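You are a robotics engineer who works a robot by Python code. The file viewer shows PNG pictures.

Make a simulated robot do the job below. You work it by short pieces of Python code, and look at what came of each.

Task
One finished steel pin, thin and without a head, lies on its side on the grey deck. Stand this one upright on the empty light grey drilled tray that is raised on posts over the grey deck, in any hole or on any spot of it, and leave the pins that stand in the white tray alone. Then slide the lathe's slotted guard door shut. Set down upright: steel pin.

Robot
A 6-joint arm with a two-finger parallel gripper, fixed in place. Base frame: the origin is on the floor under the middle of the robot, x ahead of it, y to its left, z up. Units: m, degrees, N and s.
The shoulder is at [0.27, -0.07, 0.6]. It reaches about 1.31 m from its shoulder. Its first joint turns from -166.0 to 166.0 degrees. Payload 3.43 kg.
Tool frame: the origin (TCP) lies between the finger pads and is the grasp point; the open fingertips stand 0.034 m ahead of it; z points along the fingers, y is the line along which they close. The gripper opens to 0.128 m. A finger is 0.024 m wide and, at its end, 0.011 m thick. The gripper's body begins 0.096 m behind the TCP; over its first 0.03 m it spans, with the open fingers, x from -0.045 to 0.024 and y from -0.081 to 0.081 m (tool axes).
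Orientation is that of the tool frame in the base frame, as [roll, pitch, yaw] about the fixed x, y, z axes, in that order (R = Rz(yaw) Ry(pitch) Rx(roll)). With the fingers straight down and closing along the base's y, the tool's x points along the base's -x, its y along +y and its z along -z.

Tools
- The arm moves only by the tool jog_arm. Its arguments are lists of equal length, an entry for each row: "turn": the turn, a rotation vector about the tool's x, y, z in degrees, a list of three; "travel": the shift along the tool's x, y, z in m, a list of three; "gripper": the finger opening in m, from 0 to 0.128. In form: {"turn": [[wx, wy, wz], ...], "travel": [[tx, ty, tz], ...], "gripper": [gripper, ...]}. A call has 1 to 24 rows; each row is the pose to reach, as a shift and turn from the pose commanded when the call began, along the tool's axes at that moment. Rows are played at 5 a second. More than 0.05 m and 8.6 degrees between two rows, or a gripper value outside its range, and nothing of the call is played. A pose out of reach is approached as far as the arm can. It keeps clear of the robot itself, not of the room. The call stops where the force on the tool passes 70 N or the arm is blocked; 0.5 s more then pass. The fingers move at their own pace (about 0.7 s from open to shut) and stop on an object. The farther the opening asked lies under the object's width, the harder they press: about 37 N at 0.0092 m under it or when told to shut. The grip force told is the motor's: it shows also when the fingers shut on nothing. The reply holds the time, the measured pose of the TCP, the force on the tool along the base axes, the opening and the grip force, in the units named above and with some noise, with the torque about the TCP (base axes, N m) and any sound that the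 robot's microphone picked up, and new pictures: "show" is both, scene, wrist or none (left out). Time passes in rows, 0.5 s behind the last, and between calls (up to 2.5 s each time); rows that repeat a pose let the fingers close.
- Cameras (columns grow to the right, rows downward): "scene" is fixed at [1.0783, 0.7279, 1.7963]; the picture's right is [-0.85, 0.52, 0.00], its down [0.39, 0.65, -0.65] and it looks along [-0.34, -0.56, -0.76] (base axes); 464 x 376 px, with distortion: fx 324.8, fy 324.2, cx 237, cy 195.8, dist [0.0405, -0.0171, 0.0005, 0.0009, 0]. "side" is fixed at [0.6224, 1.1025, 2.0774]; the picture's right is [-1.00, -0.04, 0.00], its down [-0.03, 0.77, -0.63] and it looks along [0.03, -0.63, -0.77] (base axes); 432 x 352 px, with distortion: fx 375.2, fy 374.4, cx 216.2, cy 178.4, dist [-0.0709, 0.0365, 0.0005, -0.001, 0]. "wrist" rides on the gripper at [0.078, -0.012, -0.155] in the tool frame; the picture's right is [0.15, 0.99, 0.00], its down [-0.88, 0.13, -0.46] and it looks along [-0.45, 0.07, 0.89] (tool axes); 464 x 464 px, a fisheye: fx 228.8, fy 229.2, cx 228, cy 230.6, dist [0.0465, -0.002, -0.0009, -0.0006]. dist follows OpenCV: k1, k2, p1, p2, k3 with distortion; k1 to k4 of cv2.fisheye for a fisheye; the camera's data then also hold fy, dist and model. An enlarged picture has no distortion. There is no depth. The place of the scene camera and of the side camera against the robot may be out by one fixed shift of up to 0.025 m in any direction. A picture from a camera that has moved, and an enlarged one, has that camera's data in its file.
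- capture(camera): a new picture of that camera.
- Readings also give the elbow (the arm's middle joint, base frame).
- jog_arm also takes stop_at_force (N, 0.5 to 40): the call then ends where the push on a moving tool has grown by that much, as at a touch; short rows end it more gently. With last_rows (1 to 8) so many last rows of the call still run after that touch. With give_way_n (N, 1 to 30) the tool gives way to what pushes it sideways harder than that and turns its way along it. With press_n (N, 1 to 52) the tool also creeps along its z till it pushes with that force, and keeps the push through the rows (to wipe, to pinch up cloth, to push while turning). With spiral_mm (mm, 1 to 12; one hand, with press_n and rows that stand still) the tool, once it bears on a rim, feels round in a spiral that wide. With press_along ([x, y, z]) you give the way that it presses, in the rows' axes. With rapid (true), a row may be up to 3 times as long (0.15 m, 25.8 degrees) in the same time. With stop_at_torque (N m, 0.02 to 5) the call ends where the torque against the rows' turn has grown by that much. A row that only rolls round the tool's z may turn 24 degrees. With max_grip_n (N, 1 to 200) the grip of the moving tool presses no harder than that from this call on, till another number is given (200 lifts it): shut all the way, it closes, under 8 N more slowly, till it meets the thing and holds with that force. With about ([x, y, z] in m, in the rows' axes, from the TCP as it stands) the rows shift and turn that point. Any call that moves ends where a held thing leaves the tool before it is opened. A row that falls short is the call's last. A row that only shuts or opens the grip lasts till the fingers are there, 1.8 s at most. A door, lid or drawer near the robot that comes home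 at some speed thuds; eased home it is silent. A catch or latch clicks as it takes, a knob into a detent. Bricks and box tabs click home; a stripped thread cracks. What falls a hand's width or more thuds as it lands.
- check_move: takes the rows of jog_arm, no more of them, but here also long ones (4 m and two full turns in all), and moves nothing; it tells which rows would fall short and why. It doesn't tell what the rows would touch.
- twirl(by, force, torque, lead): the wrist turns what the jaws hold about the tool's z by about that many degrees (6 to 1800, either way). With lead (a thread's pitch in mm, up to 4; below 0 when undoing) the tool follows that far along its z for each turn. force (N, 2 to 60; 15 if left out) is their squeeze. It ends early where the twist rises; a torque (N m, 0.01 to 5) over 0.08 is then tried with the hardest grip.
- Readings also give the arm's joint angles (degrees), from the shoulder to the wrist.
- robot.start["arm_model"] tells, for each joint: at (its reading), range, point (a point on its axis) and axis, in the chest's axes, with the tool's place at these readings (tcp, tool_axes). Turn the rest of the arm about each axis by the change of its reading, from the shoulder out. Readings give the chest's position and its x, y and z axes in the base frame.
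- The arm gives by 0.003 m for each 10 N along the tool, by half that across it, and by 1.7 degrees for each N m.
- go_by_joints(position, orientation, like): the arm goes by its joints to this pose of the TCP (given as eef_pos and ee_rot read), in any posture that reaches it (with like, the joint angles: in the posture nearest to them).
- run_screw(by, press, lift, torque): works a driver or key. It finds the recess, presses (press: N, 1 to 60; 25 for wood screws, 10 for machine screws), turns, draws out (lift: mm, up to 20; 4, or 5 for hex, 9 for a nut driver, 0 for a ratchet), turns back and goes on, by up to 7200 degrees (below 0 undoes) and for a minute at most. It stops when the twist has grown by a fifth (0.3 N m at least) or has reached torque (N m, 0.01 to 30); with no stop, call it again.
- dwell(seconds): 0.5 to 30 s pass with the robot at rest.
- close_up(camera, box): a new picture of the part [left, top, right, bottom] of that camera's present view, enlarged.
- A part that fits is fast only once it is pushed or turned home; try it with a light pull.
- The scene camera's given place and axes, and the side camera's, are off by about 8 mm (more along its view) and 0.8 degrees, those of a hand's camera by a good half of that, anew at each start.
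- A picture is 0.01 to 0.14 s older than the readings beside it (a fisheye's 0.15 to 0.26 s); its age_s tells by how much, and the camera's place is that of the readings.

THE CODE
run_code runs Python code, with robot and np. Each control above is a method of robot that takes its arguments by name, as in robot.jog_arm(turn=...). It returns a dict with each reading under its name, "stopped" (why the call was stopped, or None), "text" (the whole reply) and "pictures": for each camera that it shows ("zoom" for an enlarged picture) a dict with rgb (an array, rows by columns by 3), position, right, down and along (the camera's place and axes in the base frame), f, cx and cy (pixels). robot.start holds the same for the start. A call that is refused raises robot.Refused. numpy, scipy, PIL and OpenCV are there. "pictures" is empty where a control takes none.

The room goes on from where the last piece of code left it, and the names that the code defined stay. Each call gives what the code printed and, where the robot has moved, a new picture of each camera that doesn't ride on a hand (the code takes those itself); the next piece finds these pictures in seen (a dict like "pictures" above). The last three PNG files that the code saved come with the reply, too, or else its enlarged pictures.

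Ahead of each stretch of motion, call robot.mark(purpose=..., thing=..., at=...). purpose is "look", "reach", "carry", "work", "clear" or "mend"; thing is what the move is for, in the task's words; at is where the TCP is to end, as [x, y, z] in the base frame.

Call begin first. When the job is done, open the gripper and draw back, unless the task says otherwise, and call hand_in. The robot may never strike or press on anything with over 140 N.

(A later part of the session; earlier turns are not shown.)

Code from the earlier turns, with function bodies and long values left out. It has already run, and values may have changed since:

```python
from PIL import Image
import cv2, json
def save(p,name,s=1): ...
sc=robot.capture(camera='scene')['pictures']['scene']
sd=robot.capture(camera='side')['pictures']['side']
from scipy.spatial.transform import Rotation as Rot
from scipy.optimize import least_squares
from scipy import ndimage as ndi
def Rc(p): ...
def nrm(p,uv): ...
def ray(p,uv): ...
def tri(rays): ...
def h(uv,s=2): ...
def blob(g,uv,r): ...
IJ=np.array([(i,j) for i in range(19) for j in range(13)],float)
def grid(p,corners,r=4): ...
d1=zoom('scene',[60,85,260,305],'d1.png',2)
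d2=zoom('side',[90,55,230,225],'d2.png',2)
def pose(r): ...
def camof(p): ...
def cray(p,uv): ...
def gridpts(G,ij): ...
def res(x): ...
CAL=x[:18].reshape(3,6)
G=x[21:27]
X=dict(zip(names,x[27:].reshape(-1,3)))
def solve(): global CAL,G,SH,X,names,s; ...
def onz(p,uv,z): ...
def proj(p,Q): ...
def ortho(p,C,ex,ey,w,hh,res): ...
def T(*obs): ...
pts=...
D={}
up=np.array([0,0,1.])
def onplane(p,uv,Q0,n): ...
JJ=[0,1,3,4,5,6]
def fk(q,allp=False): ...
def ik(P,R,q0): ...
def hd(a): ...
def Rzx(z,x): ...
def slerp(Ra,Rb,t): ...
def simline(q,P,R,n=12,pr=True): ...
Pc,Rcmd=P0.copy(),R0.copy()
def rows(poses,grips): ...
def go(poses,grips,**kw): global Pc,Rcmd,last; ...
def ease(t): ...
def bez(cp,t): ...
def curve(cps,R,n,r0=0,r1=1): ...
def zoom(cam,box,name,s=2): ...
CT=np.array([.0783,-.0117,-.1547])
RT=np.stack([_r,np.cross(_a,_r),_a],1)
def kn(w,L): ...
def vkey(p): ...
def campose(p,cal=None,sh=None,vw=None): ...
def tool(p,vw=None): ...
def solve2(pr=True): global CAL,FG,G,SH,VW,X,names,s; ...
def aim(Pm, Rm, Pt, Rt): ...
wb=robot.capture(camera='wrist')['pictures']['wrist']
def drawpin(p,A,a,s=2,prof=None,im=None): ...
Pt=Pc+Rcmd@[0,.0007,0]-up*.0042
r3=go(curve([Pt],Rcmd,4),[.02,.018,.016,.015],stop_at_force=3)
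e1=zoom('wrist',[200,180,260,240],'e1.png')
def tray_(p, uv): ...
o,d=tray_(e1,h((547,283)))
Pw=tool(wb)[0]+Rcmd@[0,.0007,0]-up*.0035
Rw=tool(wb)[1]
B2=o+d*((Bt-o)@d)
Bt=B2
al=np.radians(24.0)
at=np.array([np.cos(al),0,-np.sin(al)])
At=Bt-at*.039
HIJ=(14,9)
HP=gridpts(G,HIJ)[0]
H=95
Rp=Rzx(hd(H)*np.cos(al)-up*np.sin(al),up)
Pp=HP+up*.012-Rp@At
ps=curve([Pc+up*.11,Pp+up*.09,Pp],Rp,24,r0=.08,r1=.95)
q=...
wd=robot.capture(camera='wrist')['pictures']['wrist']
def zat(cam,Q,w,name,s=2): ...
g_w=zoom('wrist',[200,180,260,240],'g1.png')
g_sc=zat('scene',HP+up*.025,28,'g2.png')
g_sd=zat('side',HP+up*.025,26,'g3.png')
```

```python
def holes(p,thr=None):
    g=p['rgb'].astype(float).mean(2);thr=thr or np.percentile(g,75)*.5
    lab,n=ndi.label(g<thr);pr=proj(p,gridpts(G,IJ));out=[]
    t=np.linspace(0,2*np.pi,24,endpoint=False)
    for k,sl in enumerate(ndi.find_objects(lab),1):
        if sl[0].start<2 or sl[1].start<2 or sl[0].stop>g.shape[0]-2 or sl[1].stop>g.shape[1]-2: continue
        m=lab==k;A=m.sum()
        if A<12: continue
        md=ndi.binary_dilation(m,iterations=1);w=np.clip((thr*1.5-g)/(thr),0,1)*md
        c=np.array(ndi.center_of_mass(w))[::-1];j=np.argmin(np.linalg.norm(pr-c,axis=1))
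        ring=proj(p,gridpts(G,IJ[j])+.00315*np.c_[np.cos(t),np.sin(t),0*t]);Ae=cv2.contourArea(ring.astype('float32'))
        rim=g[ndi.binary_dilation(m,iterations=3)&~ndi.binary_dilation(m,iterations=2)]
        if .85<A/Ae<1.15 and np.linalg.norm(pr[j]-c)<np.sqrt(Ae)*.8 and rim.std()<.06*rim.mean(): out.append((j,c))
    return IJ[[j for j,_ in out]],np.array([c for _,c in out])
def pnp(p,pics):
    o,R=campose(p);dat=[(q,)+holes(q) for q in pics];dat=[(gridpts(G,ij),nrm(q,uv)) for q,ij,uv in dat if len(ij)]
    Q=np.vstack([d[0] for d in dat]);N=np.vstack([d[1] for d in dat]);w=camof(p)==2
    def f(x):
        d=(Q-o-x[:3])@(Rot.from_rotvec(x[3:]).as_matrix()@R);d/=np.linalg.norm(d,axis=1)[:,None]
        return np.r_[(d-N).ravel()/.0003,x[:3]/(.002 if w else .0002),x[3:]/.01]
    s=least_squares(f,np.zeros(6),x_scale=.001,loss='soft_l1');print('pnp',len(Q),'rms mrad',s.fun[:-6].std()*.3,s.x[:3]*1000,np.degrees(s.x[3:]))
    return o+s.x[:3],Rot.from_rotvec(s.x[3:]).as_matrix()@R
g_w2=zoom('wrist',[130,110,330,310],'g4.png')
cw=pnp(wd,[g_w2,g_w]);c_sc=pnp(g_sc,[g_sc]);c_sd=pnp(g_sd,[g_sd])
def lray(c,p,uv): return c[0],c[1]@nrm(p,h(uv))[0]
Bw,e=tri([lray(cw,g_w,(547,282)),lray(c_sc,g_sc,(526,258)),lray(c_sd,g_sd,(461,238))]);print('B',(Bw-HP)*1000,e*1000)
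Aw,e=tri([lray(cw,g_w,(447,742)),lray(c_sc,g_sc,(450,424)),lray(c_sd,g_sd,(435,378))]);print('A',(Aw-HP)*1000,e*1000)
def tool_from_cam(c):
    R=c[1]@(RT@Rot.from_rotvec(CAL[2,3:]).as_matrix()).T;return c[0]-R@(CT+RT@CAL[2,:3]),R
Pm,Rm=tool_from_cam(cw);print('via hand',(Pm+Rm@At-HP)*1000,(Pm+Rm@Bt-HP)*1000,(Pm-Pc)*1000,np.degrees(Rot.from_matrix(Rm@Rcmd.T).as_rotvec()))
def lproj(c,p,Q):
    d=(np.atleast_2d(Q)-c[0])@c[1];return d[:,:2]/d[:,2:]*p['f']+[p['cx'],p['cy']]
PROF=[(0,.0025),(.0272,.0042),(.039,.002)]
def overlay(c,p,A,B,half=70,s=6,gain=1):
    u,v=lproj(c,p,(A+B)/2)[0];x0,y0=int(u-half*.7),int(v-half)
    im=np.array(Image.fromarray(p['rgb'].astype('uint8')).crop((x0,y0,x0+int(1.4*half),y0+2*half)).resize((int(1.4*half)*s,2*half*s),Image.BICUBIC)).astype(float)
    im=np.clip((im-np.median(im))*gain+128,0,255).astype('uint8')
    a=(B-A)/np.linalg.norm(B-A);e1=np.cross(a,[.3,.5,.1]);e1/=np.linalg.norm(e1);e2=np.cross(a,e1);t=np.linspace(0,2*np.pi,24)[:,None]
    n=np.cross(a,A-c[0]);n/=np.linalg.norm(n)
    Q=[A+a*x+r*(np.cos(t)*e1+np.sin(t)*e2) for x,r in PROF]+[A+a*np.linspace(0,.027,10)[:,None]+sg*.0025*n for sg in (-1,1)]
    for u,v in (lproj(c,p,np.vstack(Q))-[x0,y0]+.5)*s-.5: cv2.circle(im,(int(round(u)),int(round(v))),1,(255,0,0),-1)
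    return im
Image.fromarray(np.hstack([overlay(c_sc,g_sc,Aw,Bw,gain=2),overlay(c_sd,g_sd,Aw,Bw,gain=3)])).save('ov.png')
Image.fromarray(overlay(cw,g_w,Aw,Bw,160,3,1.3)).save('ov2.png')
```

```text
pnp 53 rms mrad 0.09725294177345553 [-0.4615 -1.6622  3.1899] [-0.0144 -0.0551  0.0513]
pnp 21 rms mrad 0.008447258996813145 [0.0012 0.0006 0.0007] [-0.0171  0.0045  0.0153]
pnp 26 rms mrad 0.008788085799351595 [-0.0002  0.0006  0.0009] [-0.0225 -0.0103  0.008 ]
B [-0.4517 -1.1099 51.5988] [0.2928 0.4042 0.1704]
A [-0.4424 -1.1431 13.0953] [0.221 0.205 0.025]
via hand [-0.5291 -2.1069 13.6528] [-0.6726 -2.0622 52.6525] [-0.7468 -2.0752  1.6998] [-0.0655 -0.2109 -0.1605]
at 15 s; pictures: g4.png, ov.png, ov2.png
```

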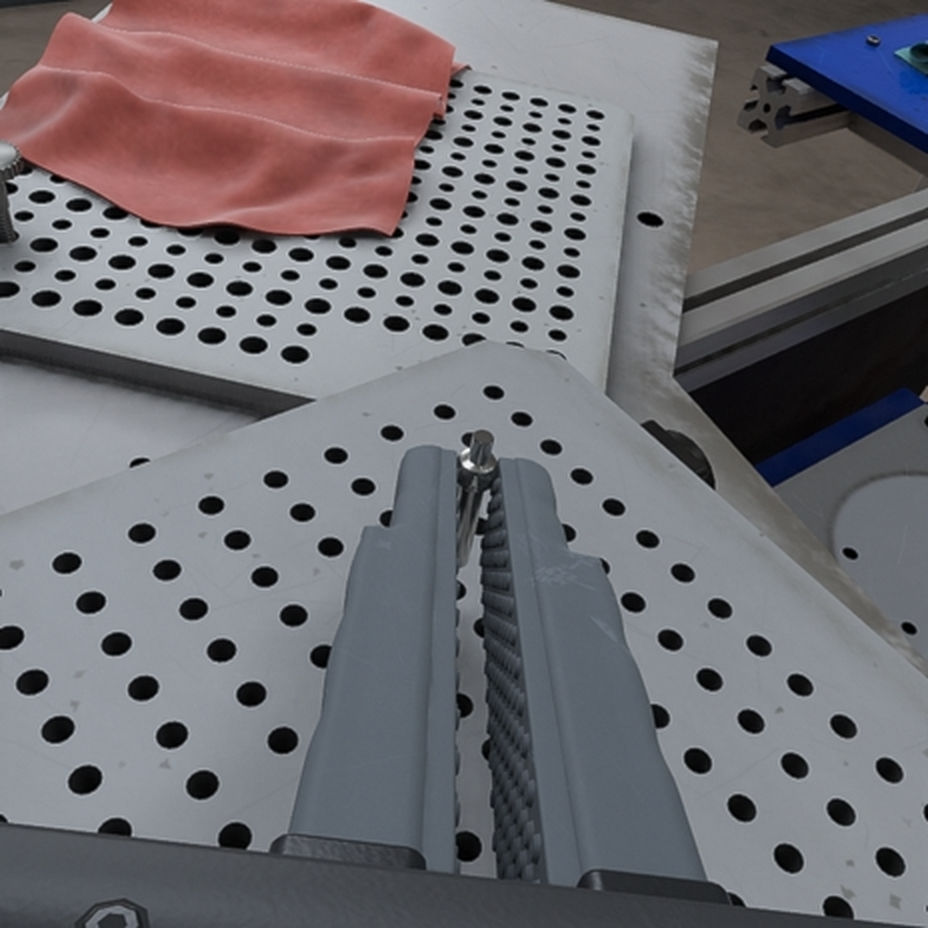

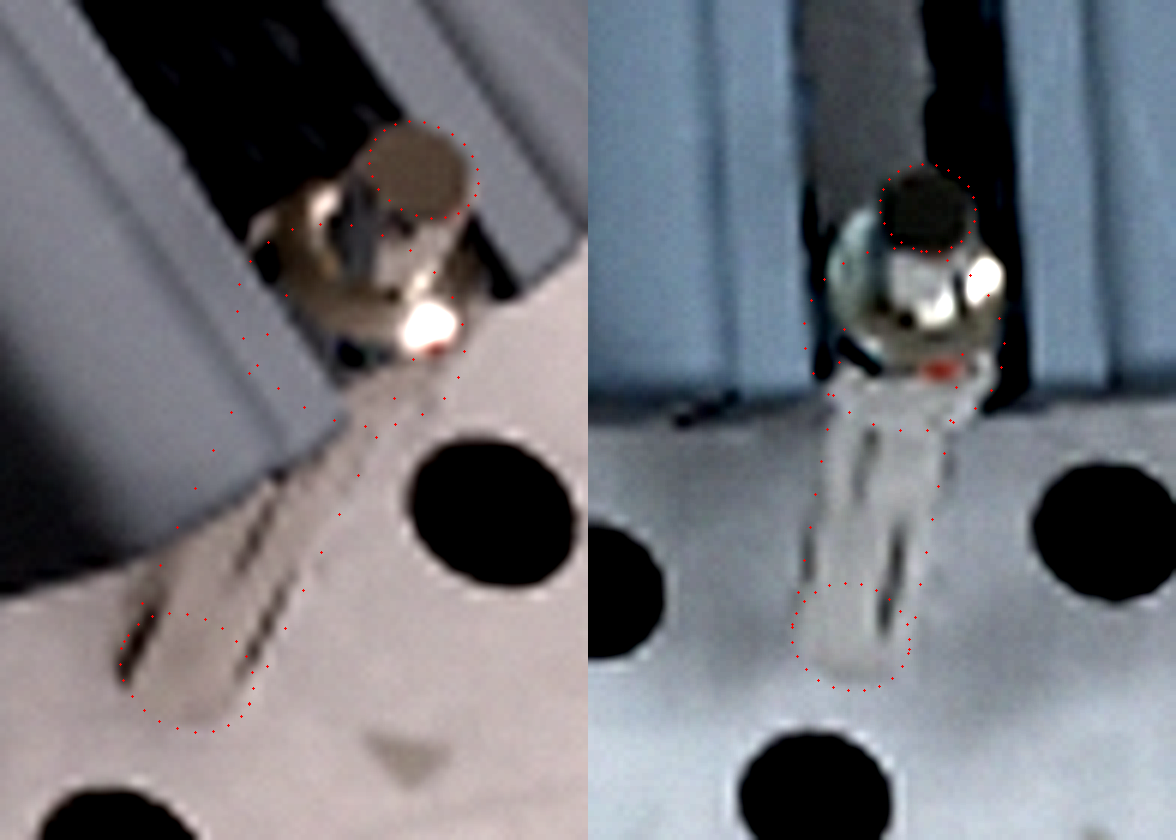

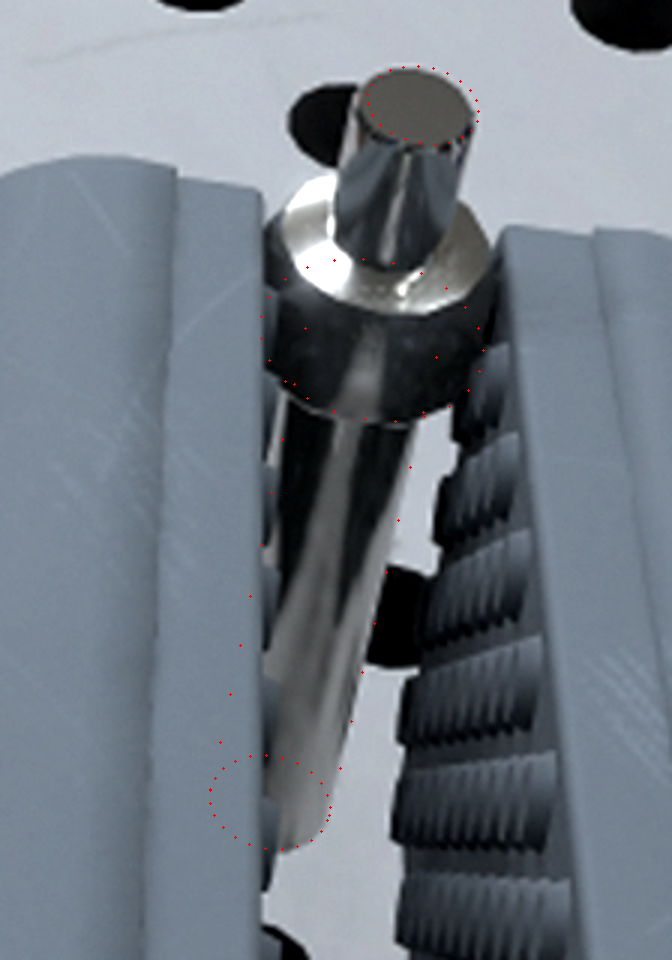

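```python
Pt=Pc+np.array([.00045,.00115,-.0115])
robot.mark(purpose='carry',thing='steel pin',at=(Pt-up*.009).tolist())
r6=go(curve([Pt+up*.005,Pt],Rcmd,5),0.0,stop_at_force=3)
def look(tag):
    global wd,g_w,g_w2,g_sc,g_sd,cw,c_sc,c_sd
    wd=robot.capture(camera='wrist')['pictures']['wrist']
    g_w2=zoom('wrist',[130,110,330,310],'g4.png')
    g_w=zoom('wrist',[200,180,260,240],tag+'1.png')
    g_sc=zat('scene',HP+up*.02,28,tag+'2.png')
    g_sd=zat('side',HP+up*.02,26,tag+'3.png')
    cw=pnp(wd,[g_w2,g_w]);c_sc=pnp(g_sc,[g_sc]);c_sd=pnp(g_sd,[g_sd])
Ac=cw[1].T@(Aw-cw[0]);Bc=cw[1].T@(Bw-cw[0])
look('k')
print('A',(cw[0]+cw[1]@Ac-HP)*1000,'B',(cw[0]+cw[1]@Bc-HP)*1000)
```

```text
max step 0.003578792693525055 0.0
t: 16.4
eef_pos: [0.515, 0.3858, 0.7695]
ee_rot: [179.6, -65.9, 95.2]
force: [0.4, -0.6, 0.1]
moment: [0.01, 0.0, -0.01]
grip_width: 0.0073
grasp_force: 29.1
joint angles: [-41.0, -8.5, 0.0, 141.4, 95.2, 47.7, 52.9]
elbow: [0.2391, -0.0951, 1.1719]
joints allow a turn about the tool's z of: [120.0, -220.0]
chest position: [0.2705, -0.0004, 0.5987]
chest axes: [[1.0, 0.0, -0.0013], [0.0, 1.0, 0.0002], [0.0013, -0.0002, 1.0]]
meas-cmd mm [ 0.7497 -0.0869  0.7758] deg [-0.0851 -0.1713 -0.1653]
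pnp 59 rms mrad 0.09576210913549577 [-0.4914 -2.394   2.0405] [-0.0498 -0.1605 -0.0052]
pnp 17 rms mrad 0.0096157092111302 [0.0016 0.0006 0.0012] [-0.0152  0.0048  0.0176]
pnp 22 rms mrad 0.008602645312557621 [-0.      0.0005  0.0008] [-0.0225 -0.0109  0.0066]
A [ 0.2766 -0.4069  1.0398] B [ 0.282  -0.3433 39.5433]
at 16 s; pictures: scene, side, k1.png, k2.png, k3.png
```

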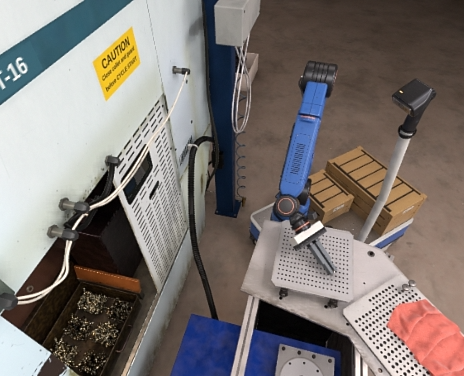

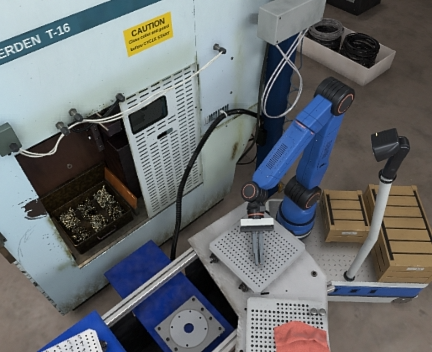

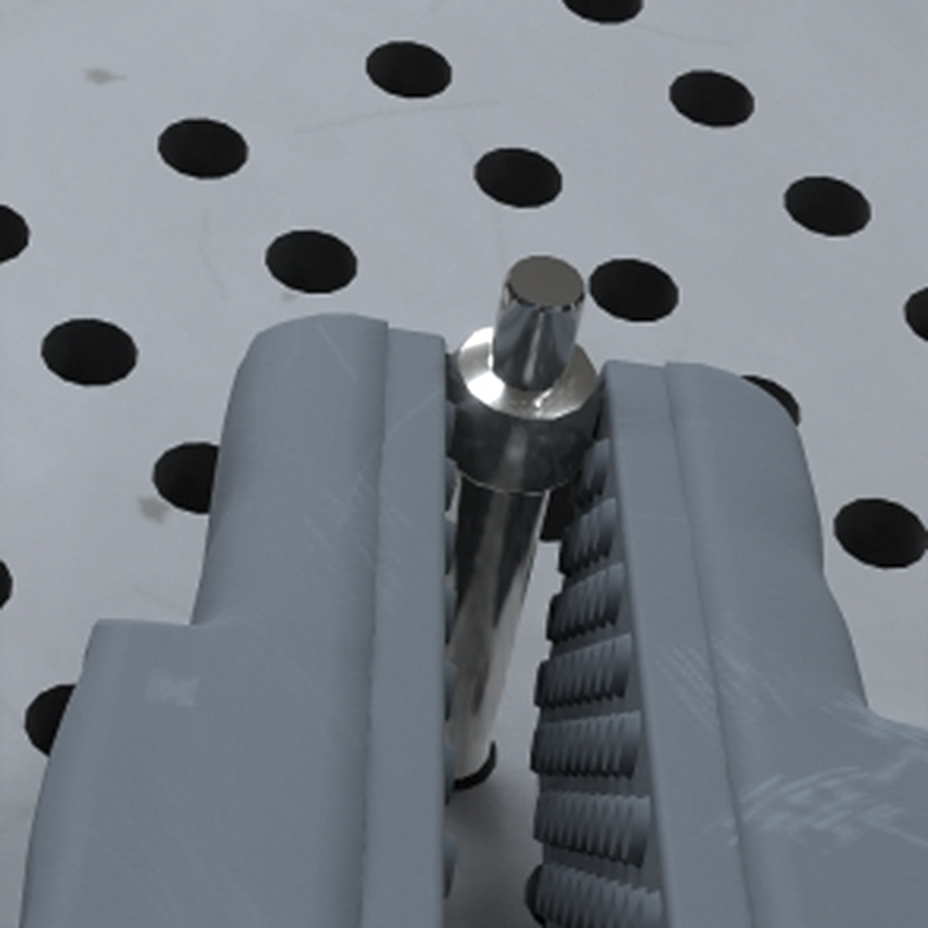

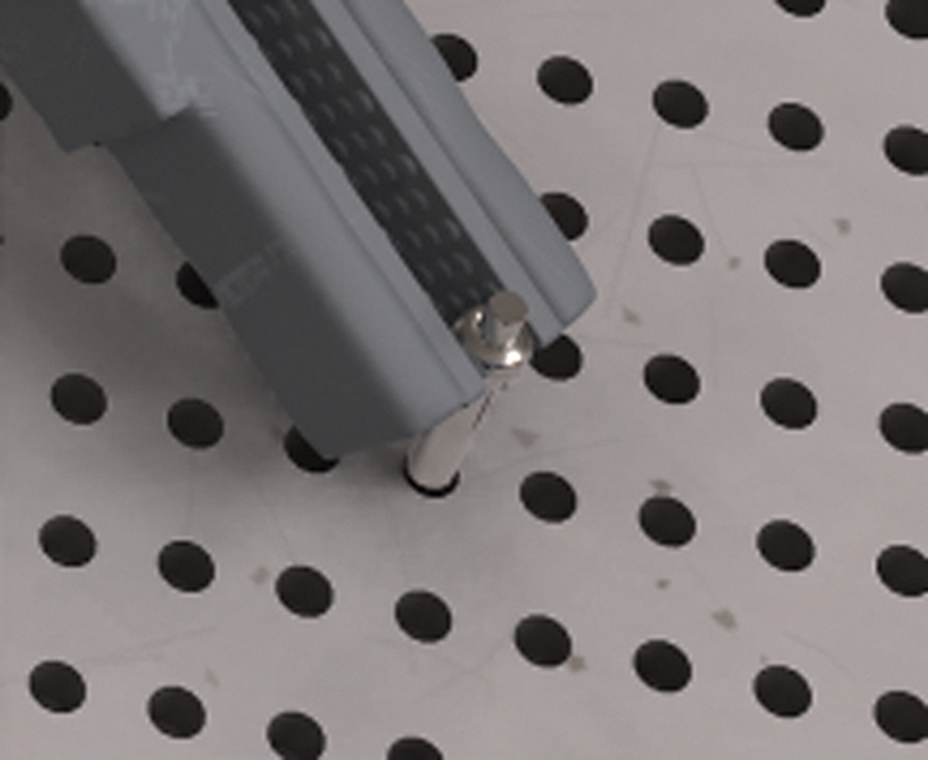

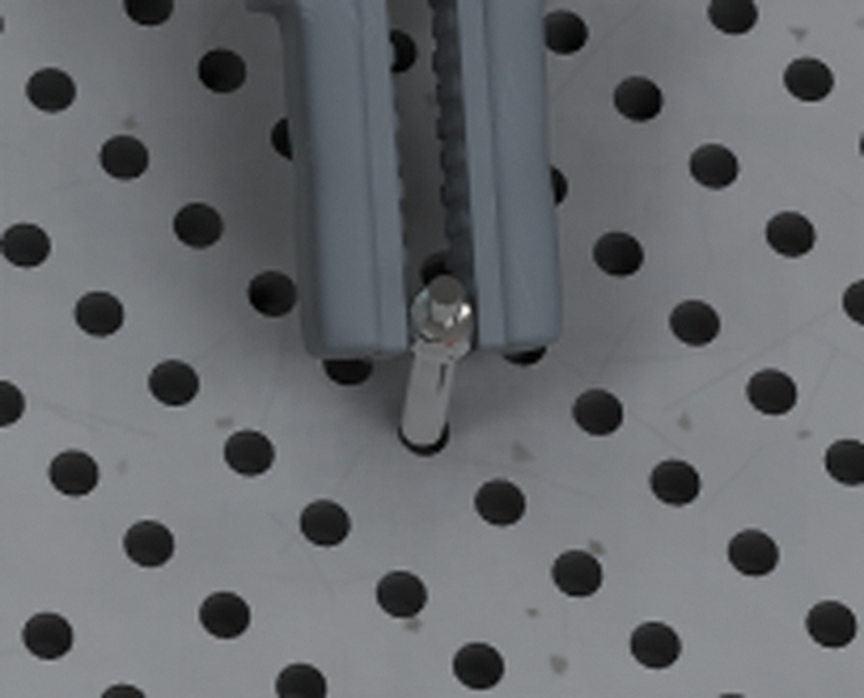

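```python
A1,e=tri([lray(cw,g_w,(447,742)),lray(c_sc,g_sc,(431.5,468)),lray(c_sd,g_sd,(422.5,427.5))]);print((A1-HP)*1000,e*1000)
def ov_foot(c,p,A,half,s):
    u,v=lproj(c,p,HP)[0];x0,y0=int(u-half),int(v-half)
    im=np.array(Image.fromarray(p['rgb'].astype('uint8')).crop((x0,y0,x0+2*half,y0+2*half)).resize((2*half*s,2*half*s),Image.BICUBIC))
    t=np.linspace(0,2*np.pi,30);C=np.c_[np.cos(t),np.sin(t),0*t]
    for Q,col in ((A+.0025*C,(255,0,0)),(HP+.00315*C,(0,255,0))):
        for u,v in (lproj(c,p,Q)-[x0,y0]+.5)*s-.5: cv2.circle(im,(int(round(u)),int(round(v))),1,col,-1)
    return im
def feet(A): Image.fromarray(np.hstack([ov_foot(cw,g_w,A,40,5),ov_foot(c_sc,g_sc,A,25,8),ov_foot(c_sd,g_sd,A,25,8)])).save('feet.png')
feet(A1)
```

```text
[ 0.1188 -0.1478  0.9904] [0.0589 0.1288 0.1232]
at 16 s; pictures: feet.png
```

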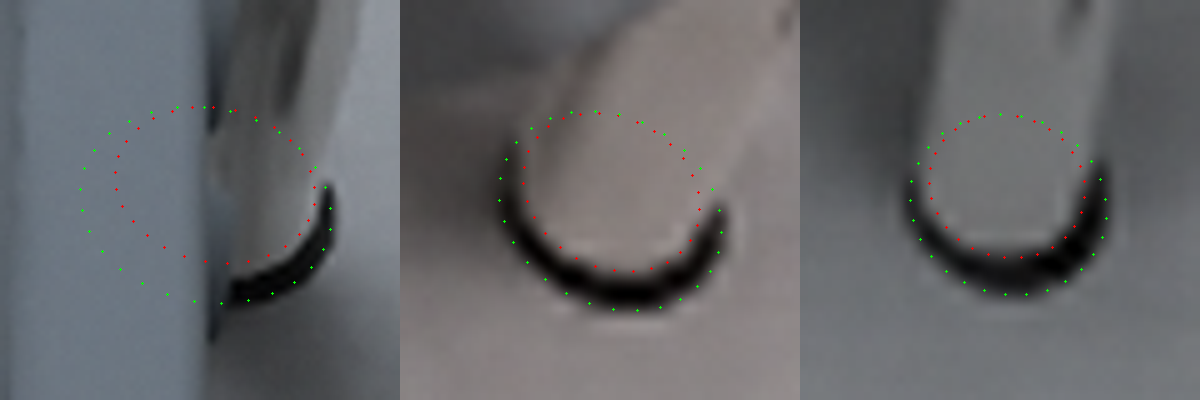

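```python
Pb=Pc.copy();Rb=Rcmd.copy()
ps=[(Pb+np.array([-.00012,.00015,0])*min(1,i/2)-up*.009*i/24,Rb) for i in range(1,25)]
robot.mark(purpose='carry',thing='steel pin',at=ps[-1][0].tolist())
r7=go(ps,0.0,stop_at_force=2.5)
look('k')
print('A',(cw[0]+cw[1]@Ac-HP)*1000,'B',(cw[0]+cw[1]@Bc-HP)*1000)
```

```text
t: 21.4
eef_pos: [0.5143, 0.3857, 0.7612]
ee_rot: [179.6, -65.9, 95.2]
force: [-0.8, -0.3, -0.1]
moment: [0.0, 0.0, 0.0]
grip_width: 0.0073
grasp_force: 29.6
joint angles: [-41.1, -7.8, 0.0, 142.1, 96.6, 47.7, 51.0]
elbow: [0.2438, -0.0945, 1.1709]
joints allow a turn about the tool's z of: [120.0, -220.0]
chest position: [0.2705, -0.0005, 0.5988]
chest axes: [[1.0, 0.0, -0.0013], [0.0, 1.0, 0.0003], [0.0013, -0.0003, 1.0]]
meas-cmd mm [ 0.1697 -0.3369  1.4758] deg [-0.0851 -0.1713 -0.1653]
pnp 64 rms mrad 0.0963347720368022 [-0.1023 -0.4657  0.3575] [-0.1184 -0.0114  0.0343]
pnp 19 rms mrad 0.01016601803030307 [0.0019 0.0009 0.0015] [-0.0151  0.005   0.0179]
pnp 20 rms mrad 0.007235441202440763 [-0.      0.0004  0.0008] [-0.0227 -0.0114  0.0056]
A [-0.2028  0.9895 -8.0784] B [-0.192   1.0623 30.425 ]
at 21 s; pictures: scene, side, k1.png, k2.png, k3.png
```

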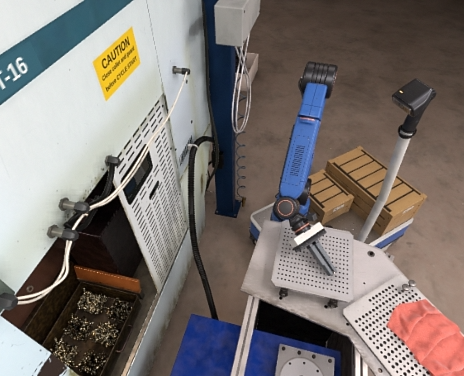

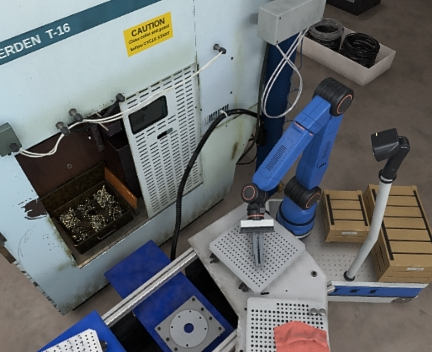

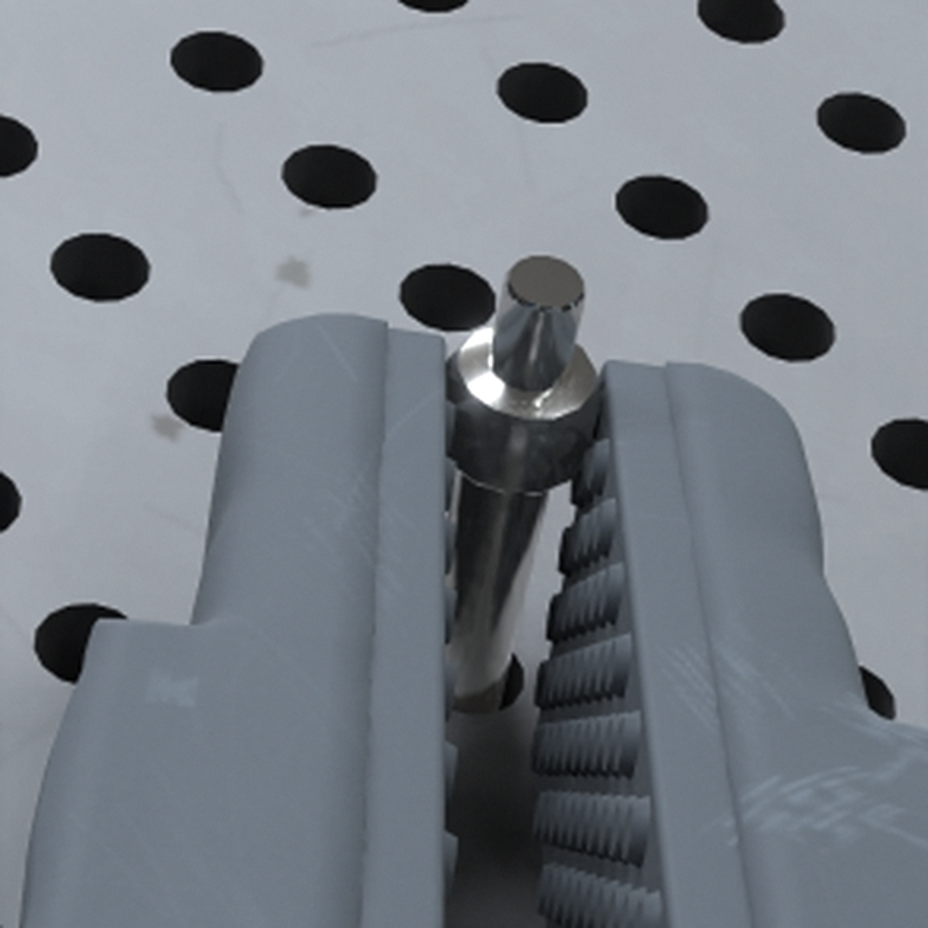

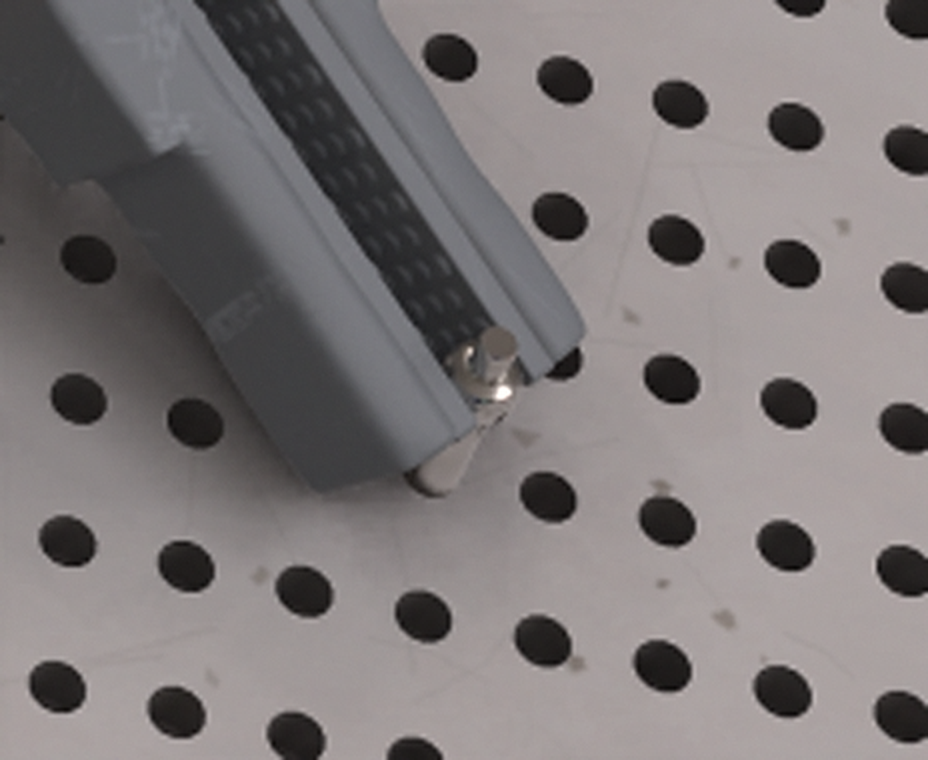

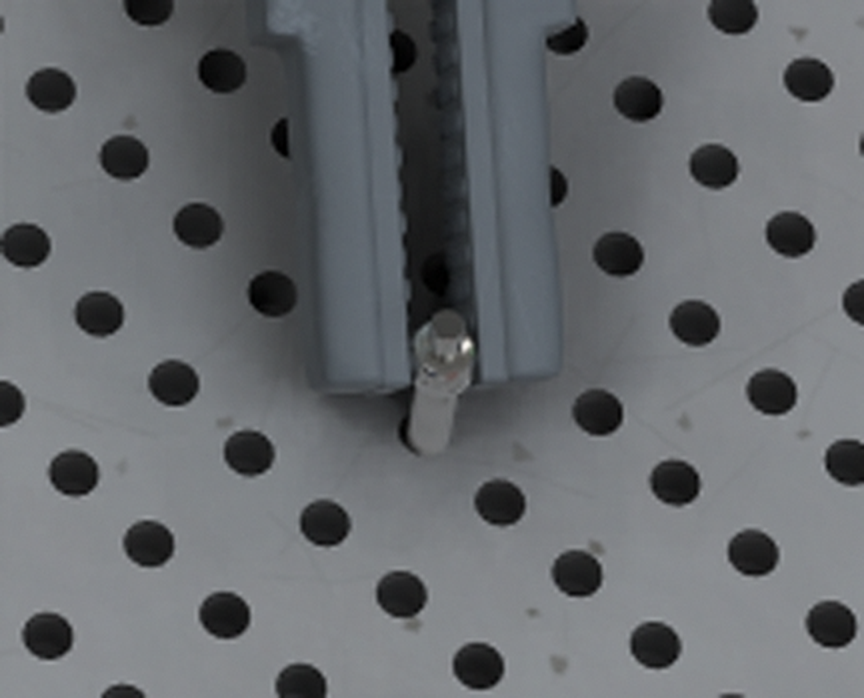

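```python
B1,e=tri([lray(cw,g_w,(547,282)),lray(c_sc,g_sc,(498,344)),lray(c_sd,g_sd,(448,324))]);print((B1-HP)*1000,e*1000,'depth',39-(B1-HP)[2]*1000)
print('low corner over tray mm',((B1+Rcmd@(np.array([-.012,0,.034])-Bt))-HP)[2]*1000)
```

```text
[-0.4536  0.5495 31.1466] [0.038  0.0888 0.1146] depth 7.853408927227488
low corner over tray mm 1.7075024866731736
at 21 s; pictures: none, as the robot has not moved
```

```python
Pb=Pc.copy()
ps=[(Pb+np.array([.0004,-.0004,-.0012])*i/4,Rb) for i in range(1,5)]
robot.mark(purpose='carry',thing='steel pin',at=ps[-1][0].tolist())
r8=go(ps,0.0,stop_at_force=2)
if np.linalg.norm(r8['force'])<5:
    robot.mark(purpose='clear',thing='steel pin',at=Pc.tolist())
    r9=go([(Pc,Rcmd)],[.024])
look('k')
```

```text
t: 23.2
eef_pos: [0.5145, 0.3855, 0.7599]
ee_rot: [179.6, -66.0, 95.2]
force: [0.3, 0.0, 1.3]
moment: [0.04, 0.05, 0.01]
grip_width: 0.0073
grasp_force: 29.0
joint angles: [-40.9, -7.7, 0.0, 142.1, 96.7, 48.0, 50.7]
elbow: [0.2468, -0.0901, 1.1729]
joints allow a turn about the tool's z of: [120.0, -220.0]
chest position: [0.2704, -0.0005, 0.5988]
chest axes: [[1.0, 0.0, -0.0012], [0.0, 1.0, 0.0003], [0.0012, -0.0003, 1.0]]
stopped in row 4: the force on the tool changed by as much as was asked; the commanded pose now lies on the row's line, as far along as the tool got
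meas-cmd mm [-0.0303 -0.1369  1.3758] deg [ 0.0145 -0.1621 -0.1654]
t: 24.0
eef_pos: [0.5145, 0.3857, 0.7599]
ee_rot: [179.9, -66.1, 95.1]
force: [-1.0, 0.0, 2.3]
mean force: [0.45, 0.13, 2.1]
moment: [0.07, 0.01, 0.03]
grip_width: 0.0242
grasp_force: 0.0
joint angles: [-40.9, -7.6, 0.0, 142.2, 96.8, 48.1, 50.7]
elbow: [0.2468, -0.0901, 1.1729]
joints allow a turn about the tool's z of: [120.0, -220.0]
chest position: [0.2704, -0.0005, 0.5988]
chest axes: [[1.0, 0.0, -0.0012], [0.0, 1.0, 0.0003], [0.0012, -0.0003, 1.0]]
meas-cmd mm [0.  0.2 0. ] deg [0.0887 0.1303 0.1742]
pnp 60 rms mrad 0.10513233891751479 [-1.2525 -1.5508  2.375 ] [-0.0919 -0.0824 -0.0394]
pnp 14 rms mrad 0.009508677113664151 [0.0017 0.0005 0.0011] [-0.0285 -0.0069 -0.004 ]
pnp 16 rms mrad 0.010714157251833887 [-0.      0.0002  0.0006] [-0.0251 -0.026  -0.0115]
at 24 s; pictures: scene, side, k1.png, k2.png, k3.png
```

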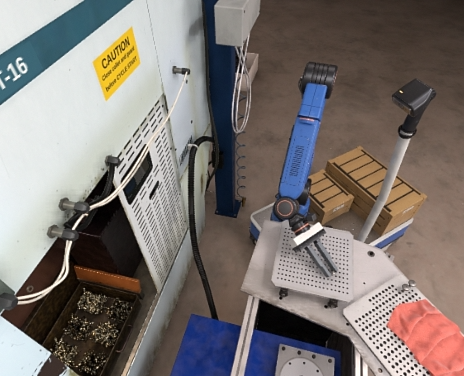

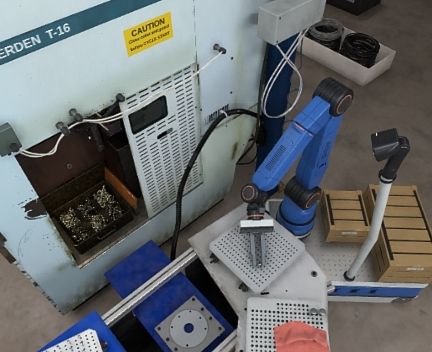

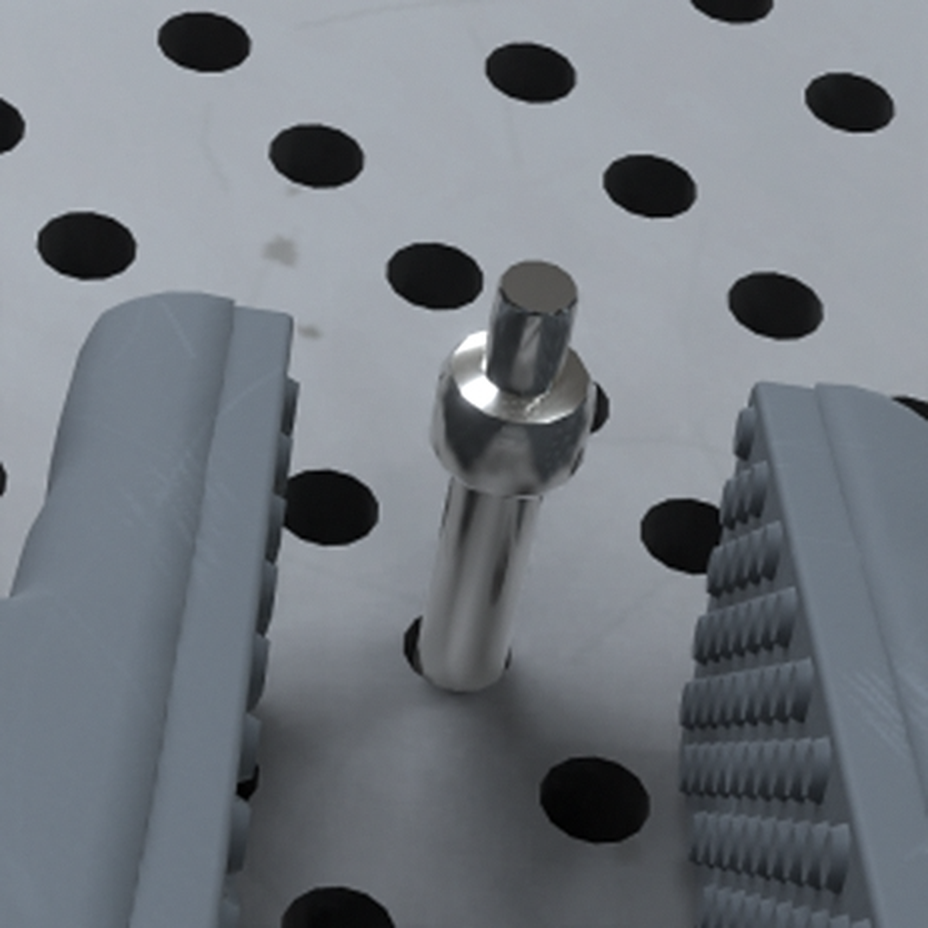

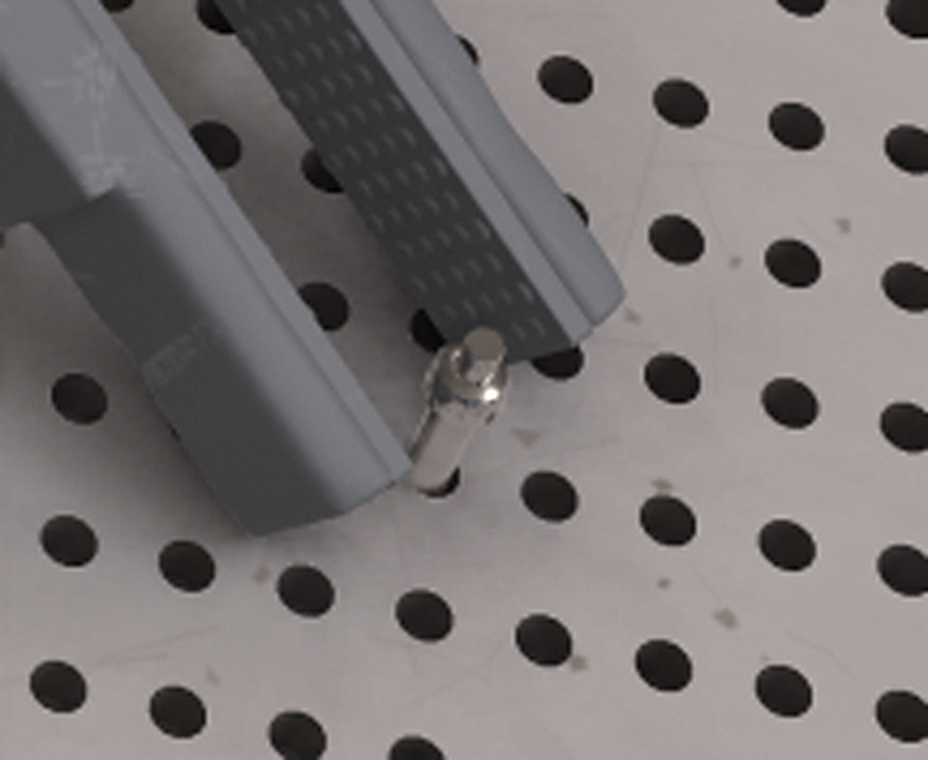

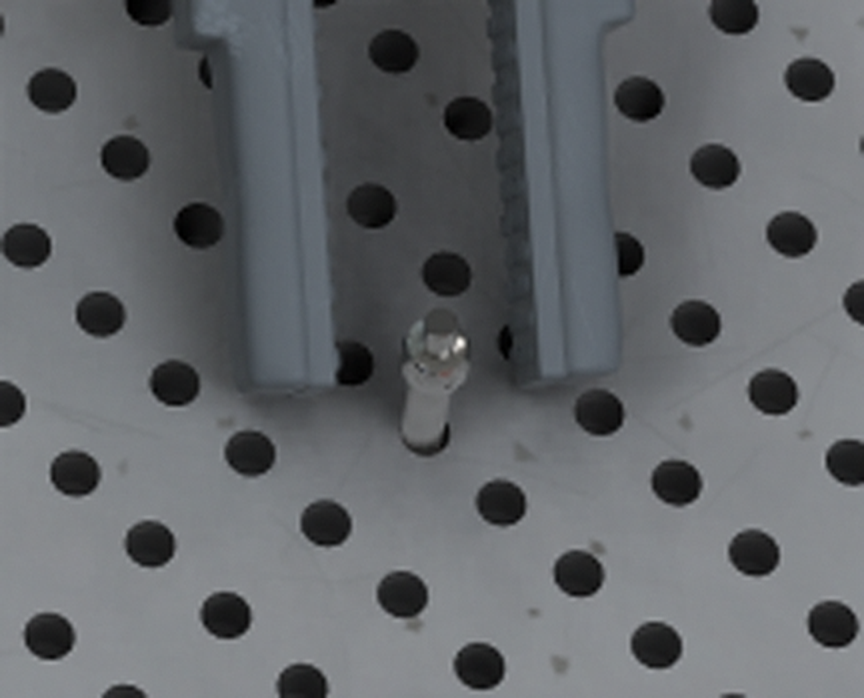

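```python
B1,e=tri([lray(cw,g_w,(538.5,287)),lray(c_sc,g_sc,(485,343)),lray(c_sd,g_sd,(441,323))]);print('pin top',(B1-HP)*1000,e*1000)
for k,v in pts.items(): D[k]=T(*v)[0]
Q=np.array([X['s1'],X['s2'],X['s5'],D['sl1L'],D['sl1R'],D['sl2L'],D['sl3R'],D['slotL'],D['slotR']])
du=hd(45.5);dn=hd(135.5);print(Q@dn)
S0=(D['slotL']+D['slotR'])/2;print('S0',S0)
def poly(L,n=20): 
    L=np.array(L,float);return np.vstack([a+(b-a)*np.linspace(0,1,n)[:,None] for a,b in zip(L,L[1:])])
hs_sc=[(483,370),(477,450),(478,530),(488,620),(512,700),(537,790)]
hs_sd=poly([(560,275),(528,320),(495,375),(465,440),(448,500),(441,580),(433,645)])
for uv in hs_sc:
    x,e=min((tri([cray(sc,h(uv,2.5)),cray(sd,h(v,2.5))]) for v in hs_sd),key=lambda t:t[1][0]);print('hose',x,e,(x-S0)@du,(x-S0)@dn)
Rd=Rzx(-dn,up);Pd=S0+dn*(.034+.04)
qn=np.array(last['joint angles']);Pr=Pc+up*.07-hd(95)*.015
qa=simline(qn,Pr,Rcmd,3)
qd,e=ik(Pd,Rd,[-16,2,0,125,71,-67,131]);print(qd,e)
for t in np.linspace(0,1,11):
    P,R,pp=fk(qa+(qd-qa)*t,1);tip=P+R[:,2]*.034;print(P.round(3),'tip from door',((tip-S0)@dn).round(3),'off line',np.linalg.norm(np.cross(P-Pr,(Pd-Pr)/np.linalg.norm(Pd-Pr))).round(3),R[:,0].round(2))
simline(qd,S0+dn*.022+du*.46,Rd,12)
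```

```text
pin top [ 0.3205 -0.4684 29.8554] [0.0582 0.1599 0.1452]
[-0.7578 -0.7587 -0.7589 -0.7611 -0.7621 -0.7615 -0.7614 -0.7602 -0.7623]
S0 [ 0.9324 -0.1372  0.9065]
hose [ 0.6895 -0.3143  0.8742] [0.0003 0.0003] -0.2965186878567783 0.04915133743004579
hose [ 0.7634 -0.2004  0.8141] [0.0004 0.0004] -0.16351376958236258 0.07634024383624939
hose [ 0.8207 -0.0936  0.7483] [0.0011 0.0011] -0.04718394867163179 0.11022542951974165
hose [0.865  0.0134 0.6585] [0.001 0.001] 0.060123574863535256 0.1536619555929299
hose [0.8801 0.1125 0.5547] [0.0017 0.0017] 0.1414503829113079 0.21231249835365598
hose [0.8976 0.2185 0.4303] [0.0001 0.0001] 0.22927483835962947 0.27419729295037937
   [-39. -13. 137.  86.  49.  65.] 0.0 wrist [0.535 0.142 0.932] elbow [ 0.2   -0.126  1.167]
[-20.46     0.4115   0.     127.7467  73.9001 -70.57   130.9373] 4.4056535566820145e-16
[0.516 0.371 0.83 ] tip from door 0.677 off line 0.0 [-0.04  0.41  0.91]
[0.585 0.356 0.807] tip from door 0.611 off line 0.054 [0.08 0.49 0.87]
[0.653 0.329 0.79 ] tip from door 0.536 off line 0.098 [0.21 0.51 0.83]
[0.716 0.291 0.781] tip from door 0.457 off line 0.129 [0.33 0.48 0.81]
[0.771 0.243 0.779] tip from door 0.376 off line 0.147 [0.42 0.41 0.81]
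[0.817 0.188 0.784] tip from door 0.297 off line 0.151 [0.47 0.32 0.82]
[0.853 0.13  0.798] tip from door 0.224 off line 0.141 [0.47 0.21 0.86]
[0.877 0.07  0.818] tip from door 0.159 off line 0.119 [0.42 0.11 0.9 ]
[0.889 0.013 0.844] tip from door 0.106 off line 0.087 [0.31 0.03 0.95]
[ 0.89  -0.04   0.874] tip from door 0.066 off line 0.046 [ 0.17 -0.01  0.99]
[ 0.88  -0.085  0.906] tip from door 0.04 off line 0.0 [-0. -0.  1.]
   [-24.  11. 115.  77. -73. 128.] 0.0 wrist [0.791 0.164 0.906] elbow [ 0.406 -0.009  1.155]
   [-27.  21. 101.  80. -74. 123.] 0.0 wrist [0.88  0.236 0.906] elbow [0.487 0.039 1.12 ]
   [-28.  31.  83.  83. -75. 115.] 0.0 wrist [0.97  0.309 0.906] elbow [0.564 0.089 1.067]
   [-30.  44.  61.  86. -75. 105.] 0.0 wrist [1.06  0.382 0.906] elbow [0.641 0.142 0.984]
at 24 s; pictures: none, as the robot has not moved
```

```python
x_,e_=T((d1,(256,524)),(d2,(262,393)));print('box in lathe',x_,e_,(x_-S0)@du,(x_-S0)@dn)
Pr=Pc+up*.10-hd(95)*.012+np.array([.01,0,0])
ps=curve([Pc+up*.05-hd(95)*.012,Pr],Rcmd,7)
robot.mark(purpose='clear',thing='steel pin',at=Pr.tolist())
r10=go(ps,[.024,.024,.024,.024,.024,.012,0.0])
Pd=S0+dn*(.034+.035)+du*.015
if r10['stopped'] is None:
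    robot.mark(purpose='reach',thing="lathe's slotted guard door",at=Pd.tolist())
    eul=Rot.from_matrix(Rd).as_euler('xyz',degrees=True);print(eul,abs(Rot.from_euler('xyz',eul,degrees=True).as_matrix()-Rd).max())
    r11=robot.go_by_joints(position=Pd.tolist(),orientation=eul.tolist(),like=[-21,1,0,127,74,-71,131]);last=r11
    print(r11['text']);Pc,Rcmd=Pd.copy(),Rd.copy()
    we=robot.capture(camera='wrist')['pictures']['wrist'];save(we,'we.png',2)
```

```text
box in lathe [ 1.1692 -0.1231  0.8009] 1.1 0.17601812736125086 -0.1590222391577564
max step 0.02262216053383033 0.0
t: 26.1
eef_pos: [0.5239, 0.3744, 0.8586]
ee_rot: [179.9, -66.1, 95.1]
force: [-0.3, 0.6, 0.5]
moment: [-0.01, -0.02, 0.0]
grip_width: 0.0013
grasp_force: 0.0
joint angles: [-38.3, -14.2, 0.0, 134.0, 82.4, 50.3, 70.1]
elbow: [0.1978, -0.1298, 1.1653]
joints allow a turn about the tool's z of: [100.0, -240.0]
chest position: [0.2704, -0.0006, 0.5988]
chest axes: [[1.0, 0.0, -0.0012], [0.0, 1.0, 0.0004], [0.0012, -0.0004, 1.0]]
meas-cmd mm [-1.6459  0.8543 -1.3   ] deg [0.0887 0.1303 0.1742]
[135.5 -90.    0. ] 1.942890293094024e-16
t: 30.0
eef_pos: [0.8944, -0.0781, 0.9068]
ee_rot: [178.4, -89.7, -42.9]
force: [0.6, -0.4, 0.3]
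moment: [-0.01, 0.0, 0.03]
grip_width: 0.0
grasp_force: 28.5
joint angles: [-20.7, 1.5, 0.0, 126.0, 74.4, -70.3, 130.2]
elbow: [0.3249, -0.047, 1.1731]
chest position: [0.2706, -0.0005, 0.5987]
chest axes: [[1.0, 0.0, -0.0015], [0.0, 1.0, 0.0004], [0.0015, -0.0004, 1.0]]
at 30 s; pictures: scene, side, we.png
```

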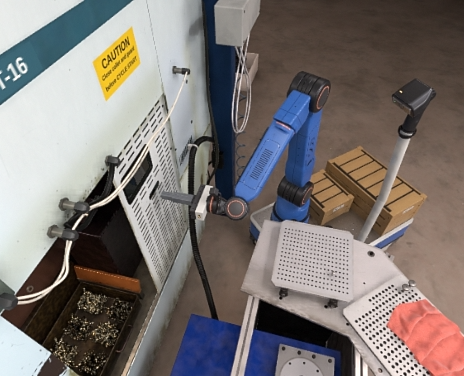

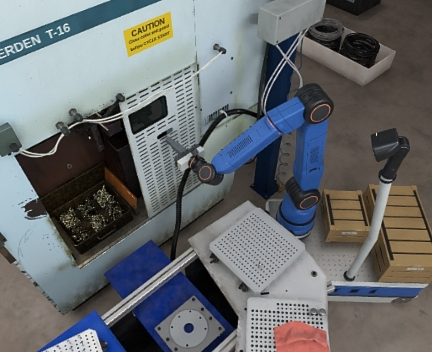

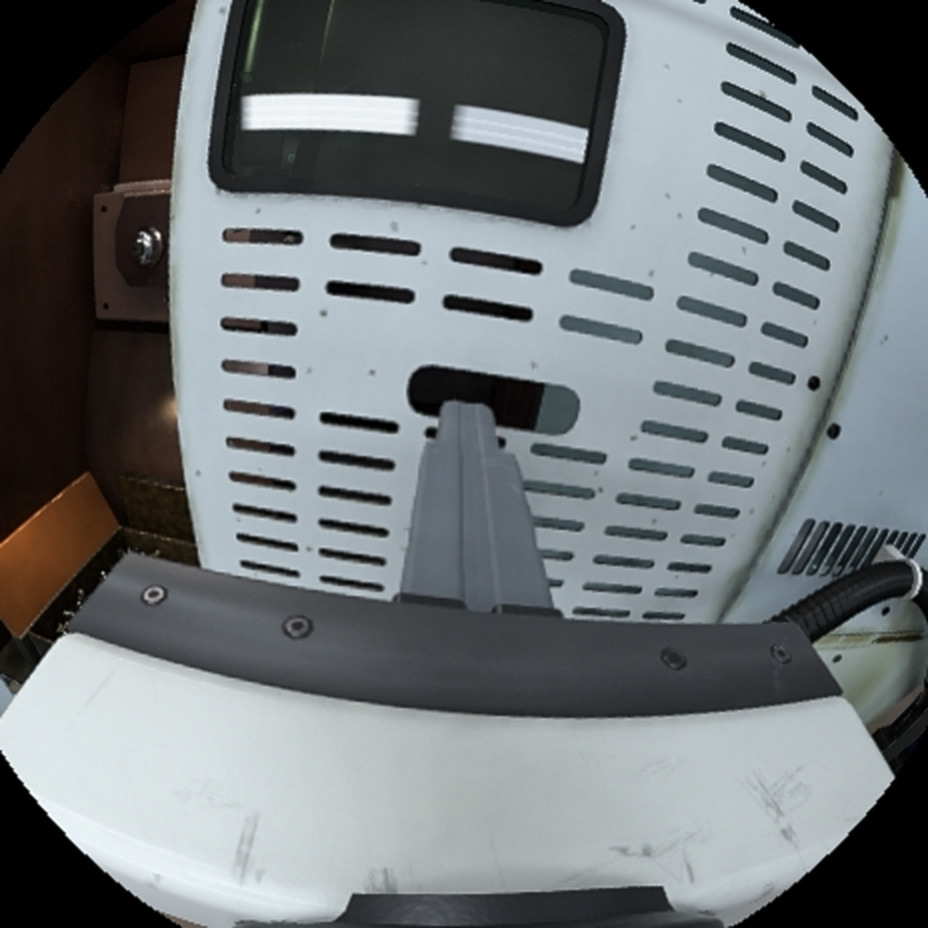

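```python
n1=zoom('wrist',[155,100,335,280],'n1.png')
n2=zoom('scene',[125,160,185,210],'n2.png')
n3=zoom('side',[140,112,195,157],'n3.png')
for k in ('sl1L','sl1R','sl2L','sl3R','slotL','slotR'): print(k,proj(n1,D[k])[0]*2)
for k in ('s2','s3'): print(k,proj(we,X[k])[0]*2)
```

```text
sl1L [342.4637 204.0023]
sl1R [561.8504 240.4925]
sl2L [ 46.8764 153.5101]
sl3R [839.8769 282.5828]
slotL [250.201  520.1775]
slotR [637.0956 590.0693]
s2 [813.2056 381.8837]
s3 [833.5445 429.7658]
at 30 s; pictures: n1.png, n2.png, n3.png
```

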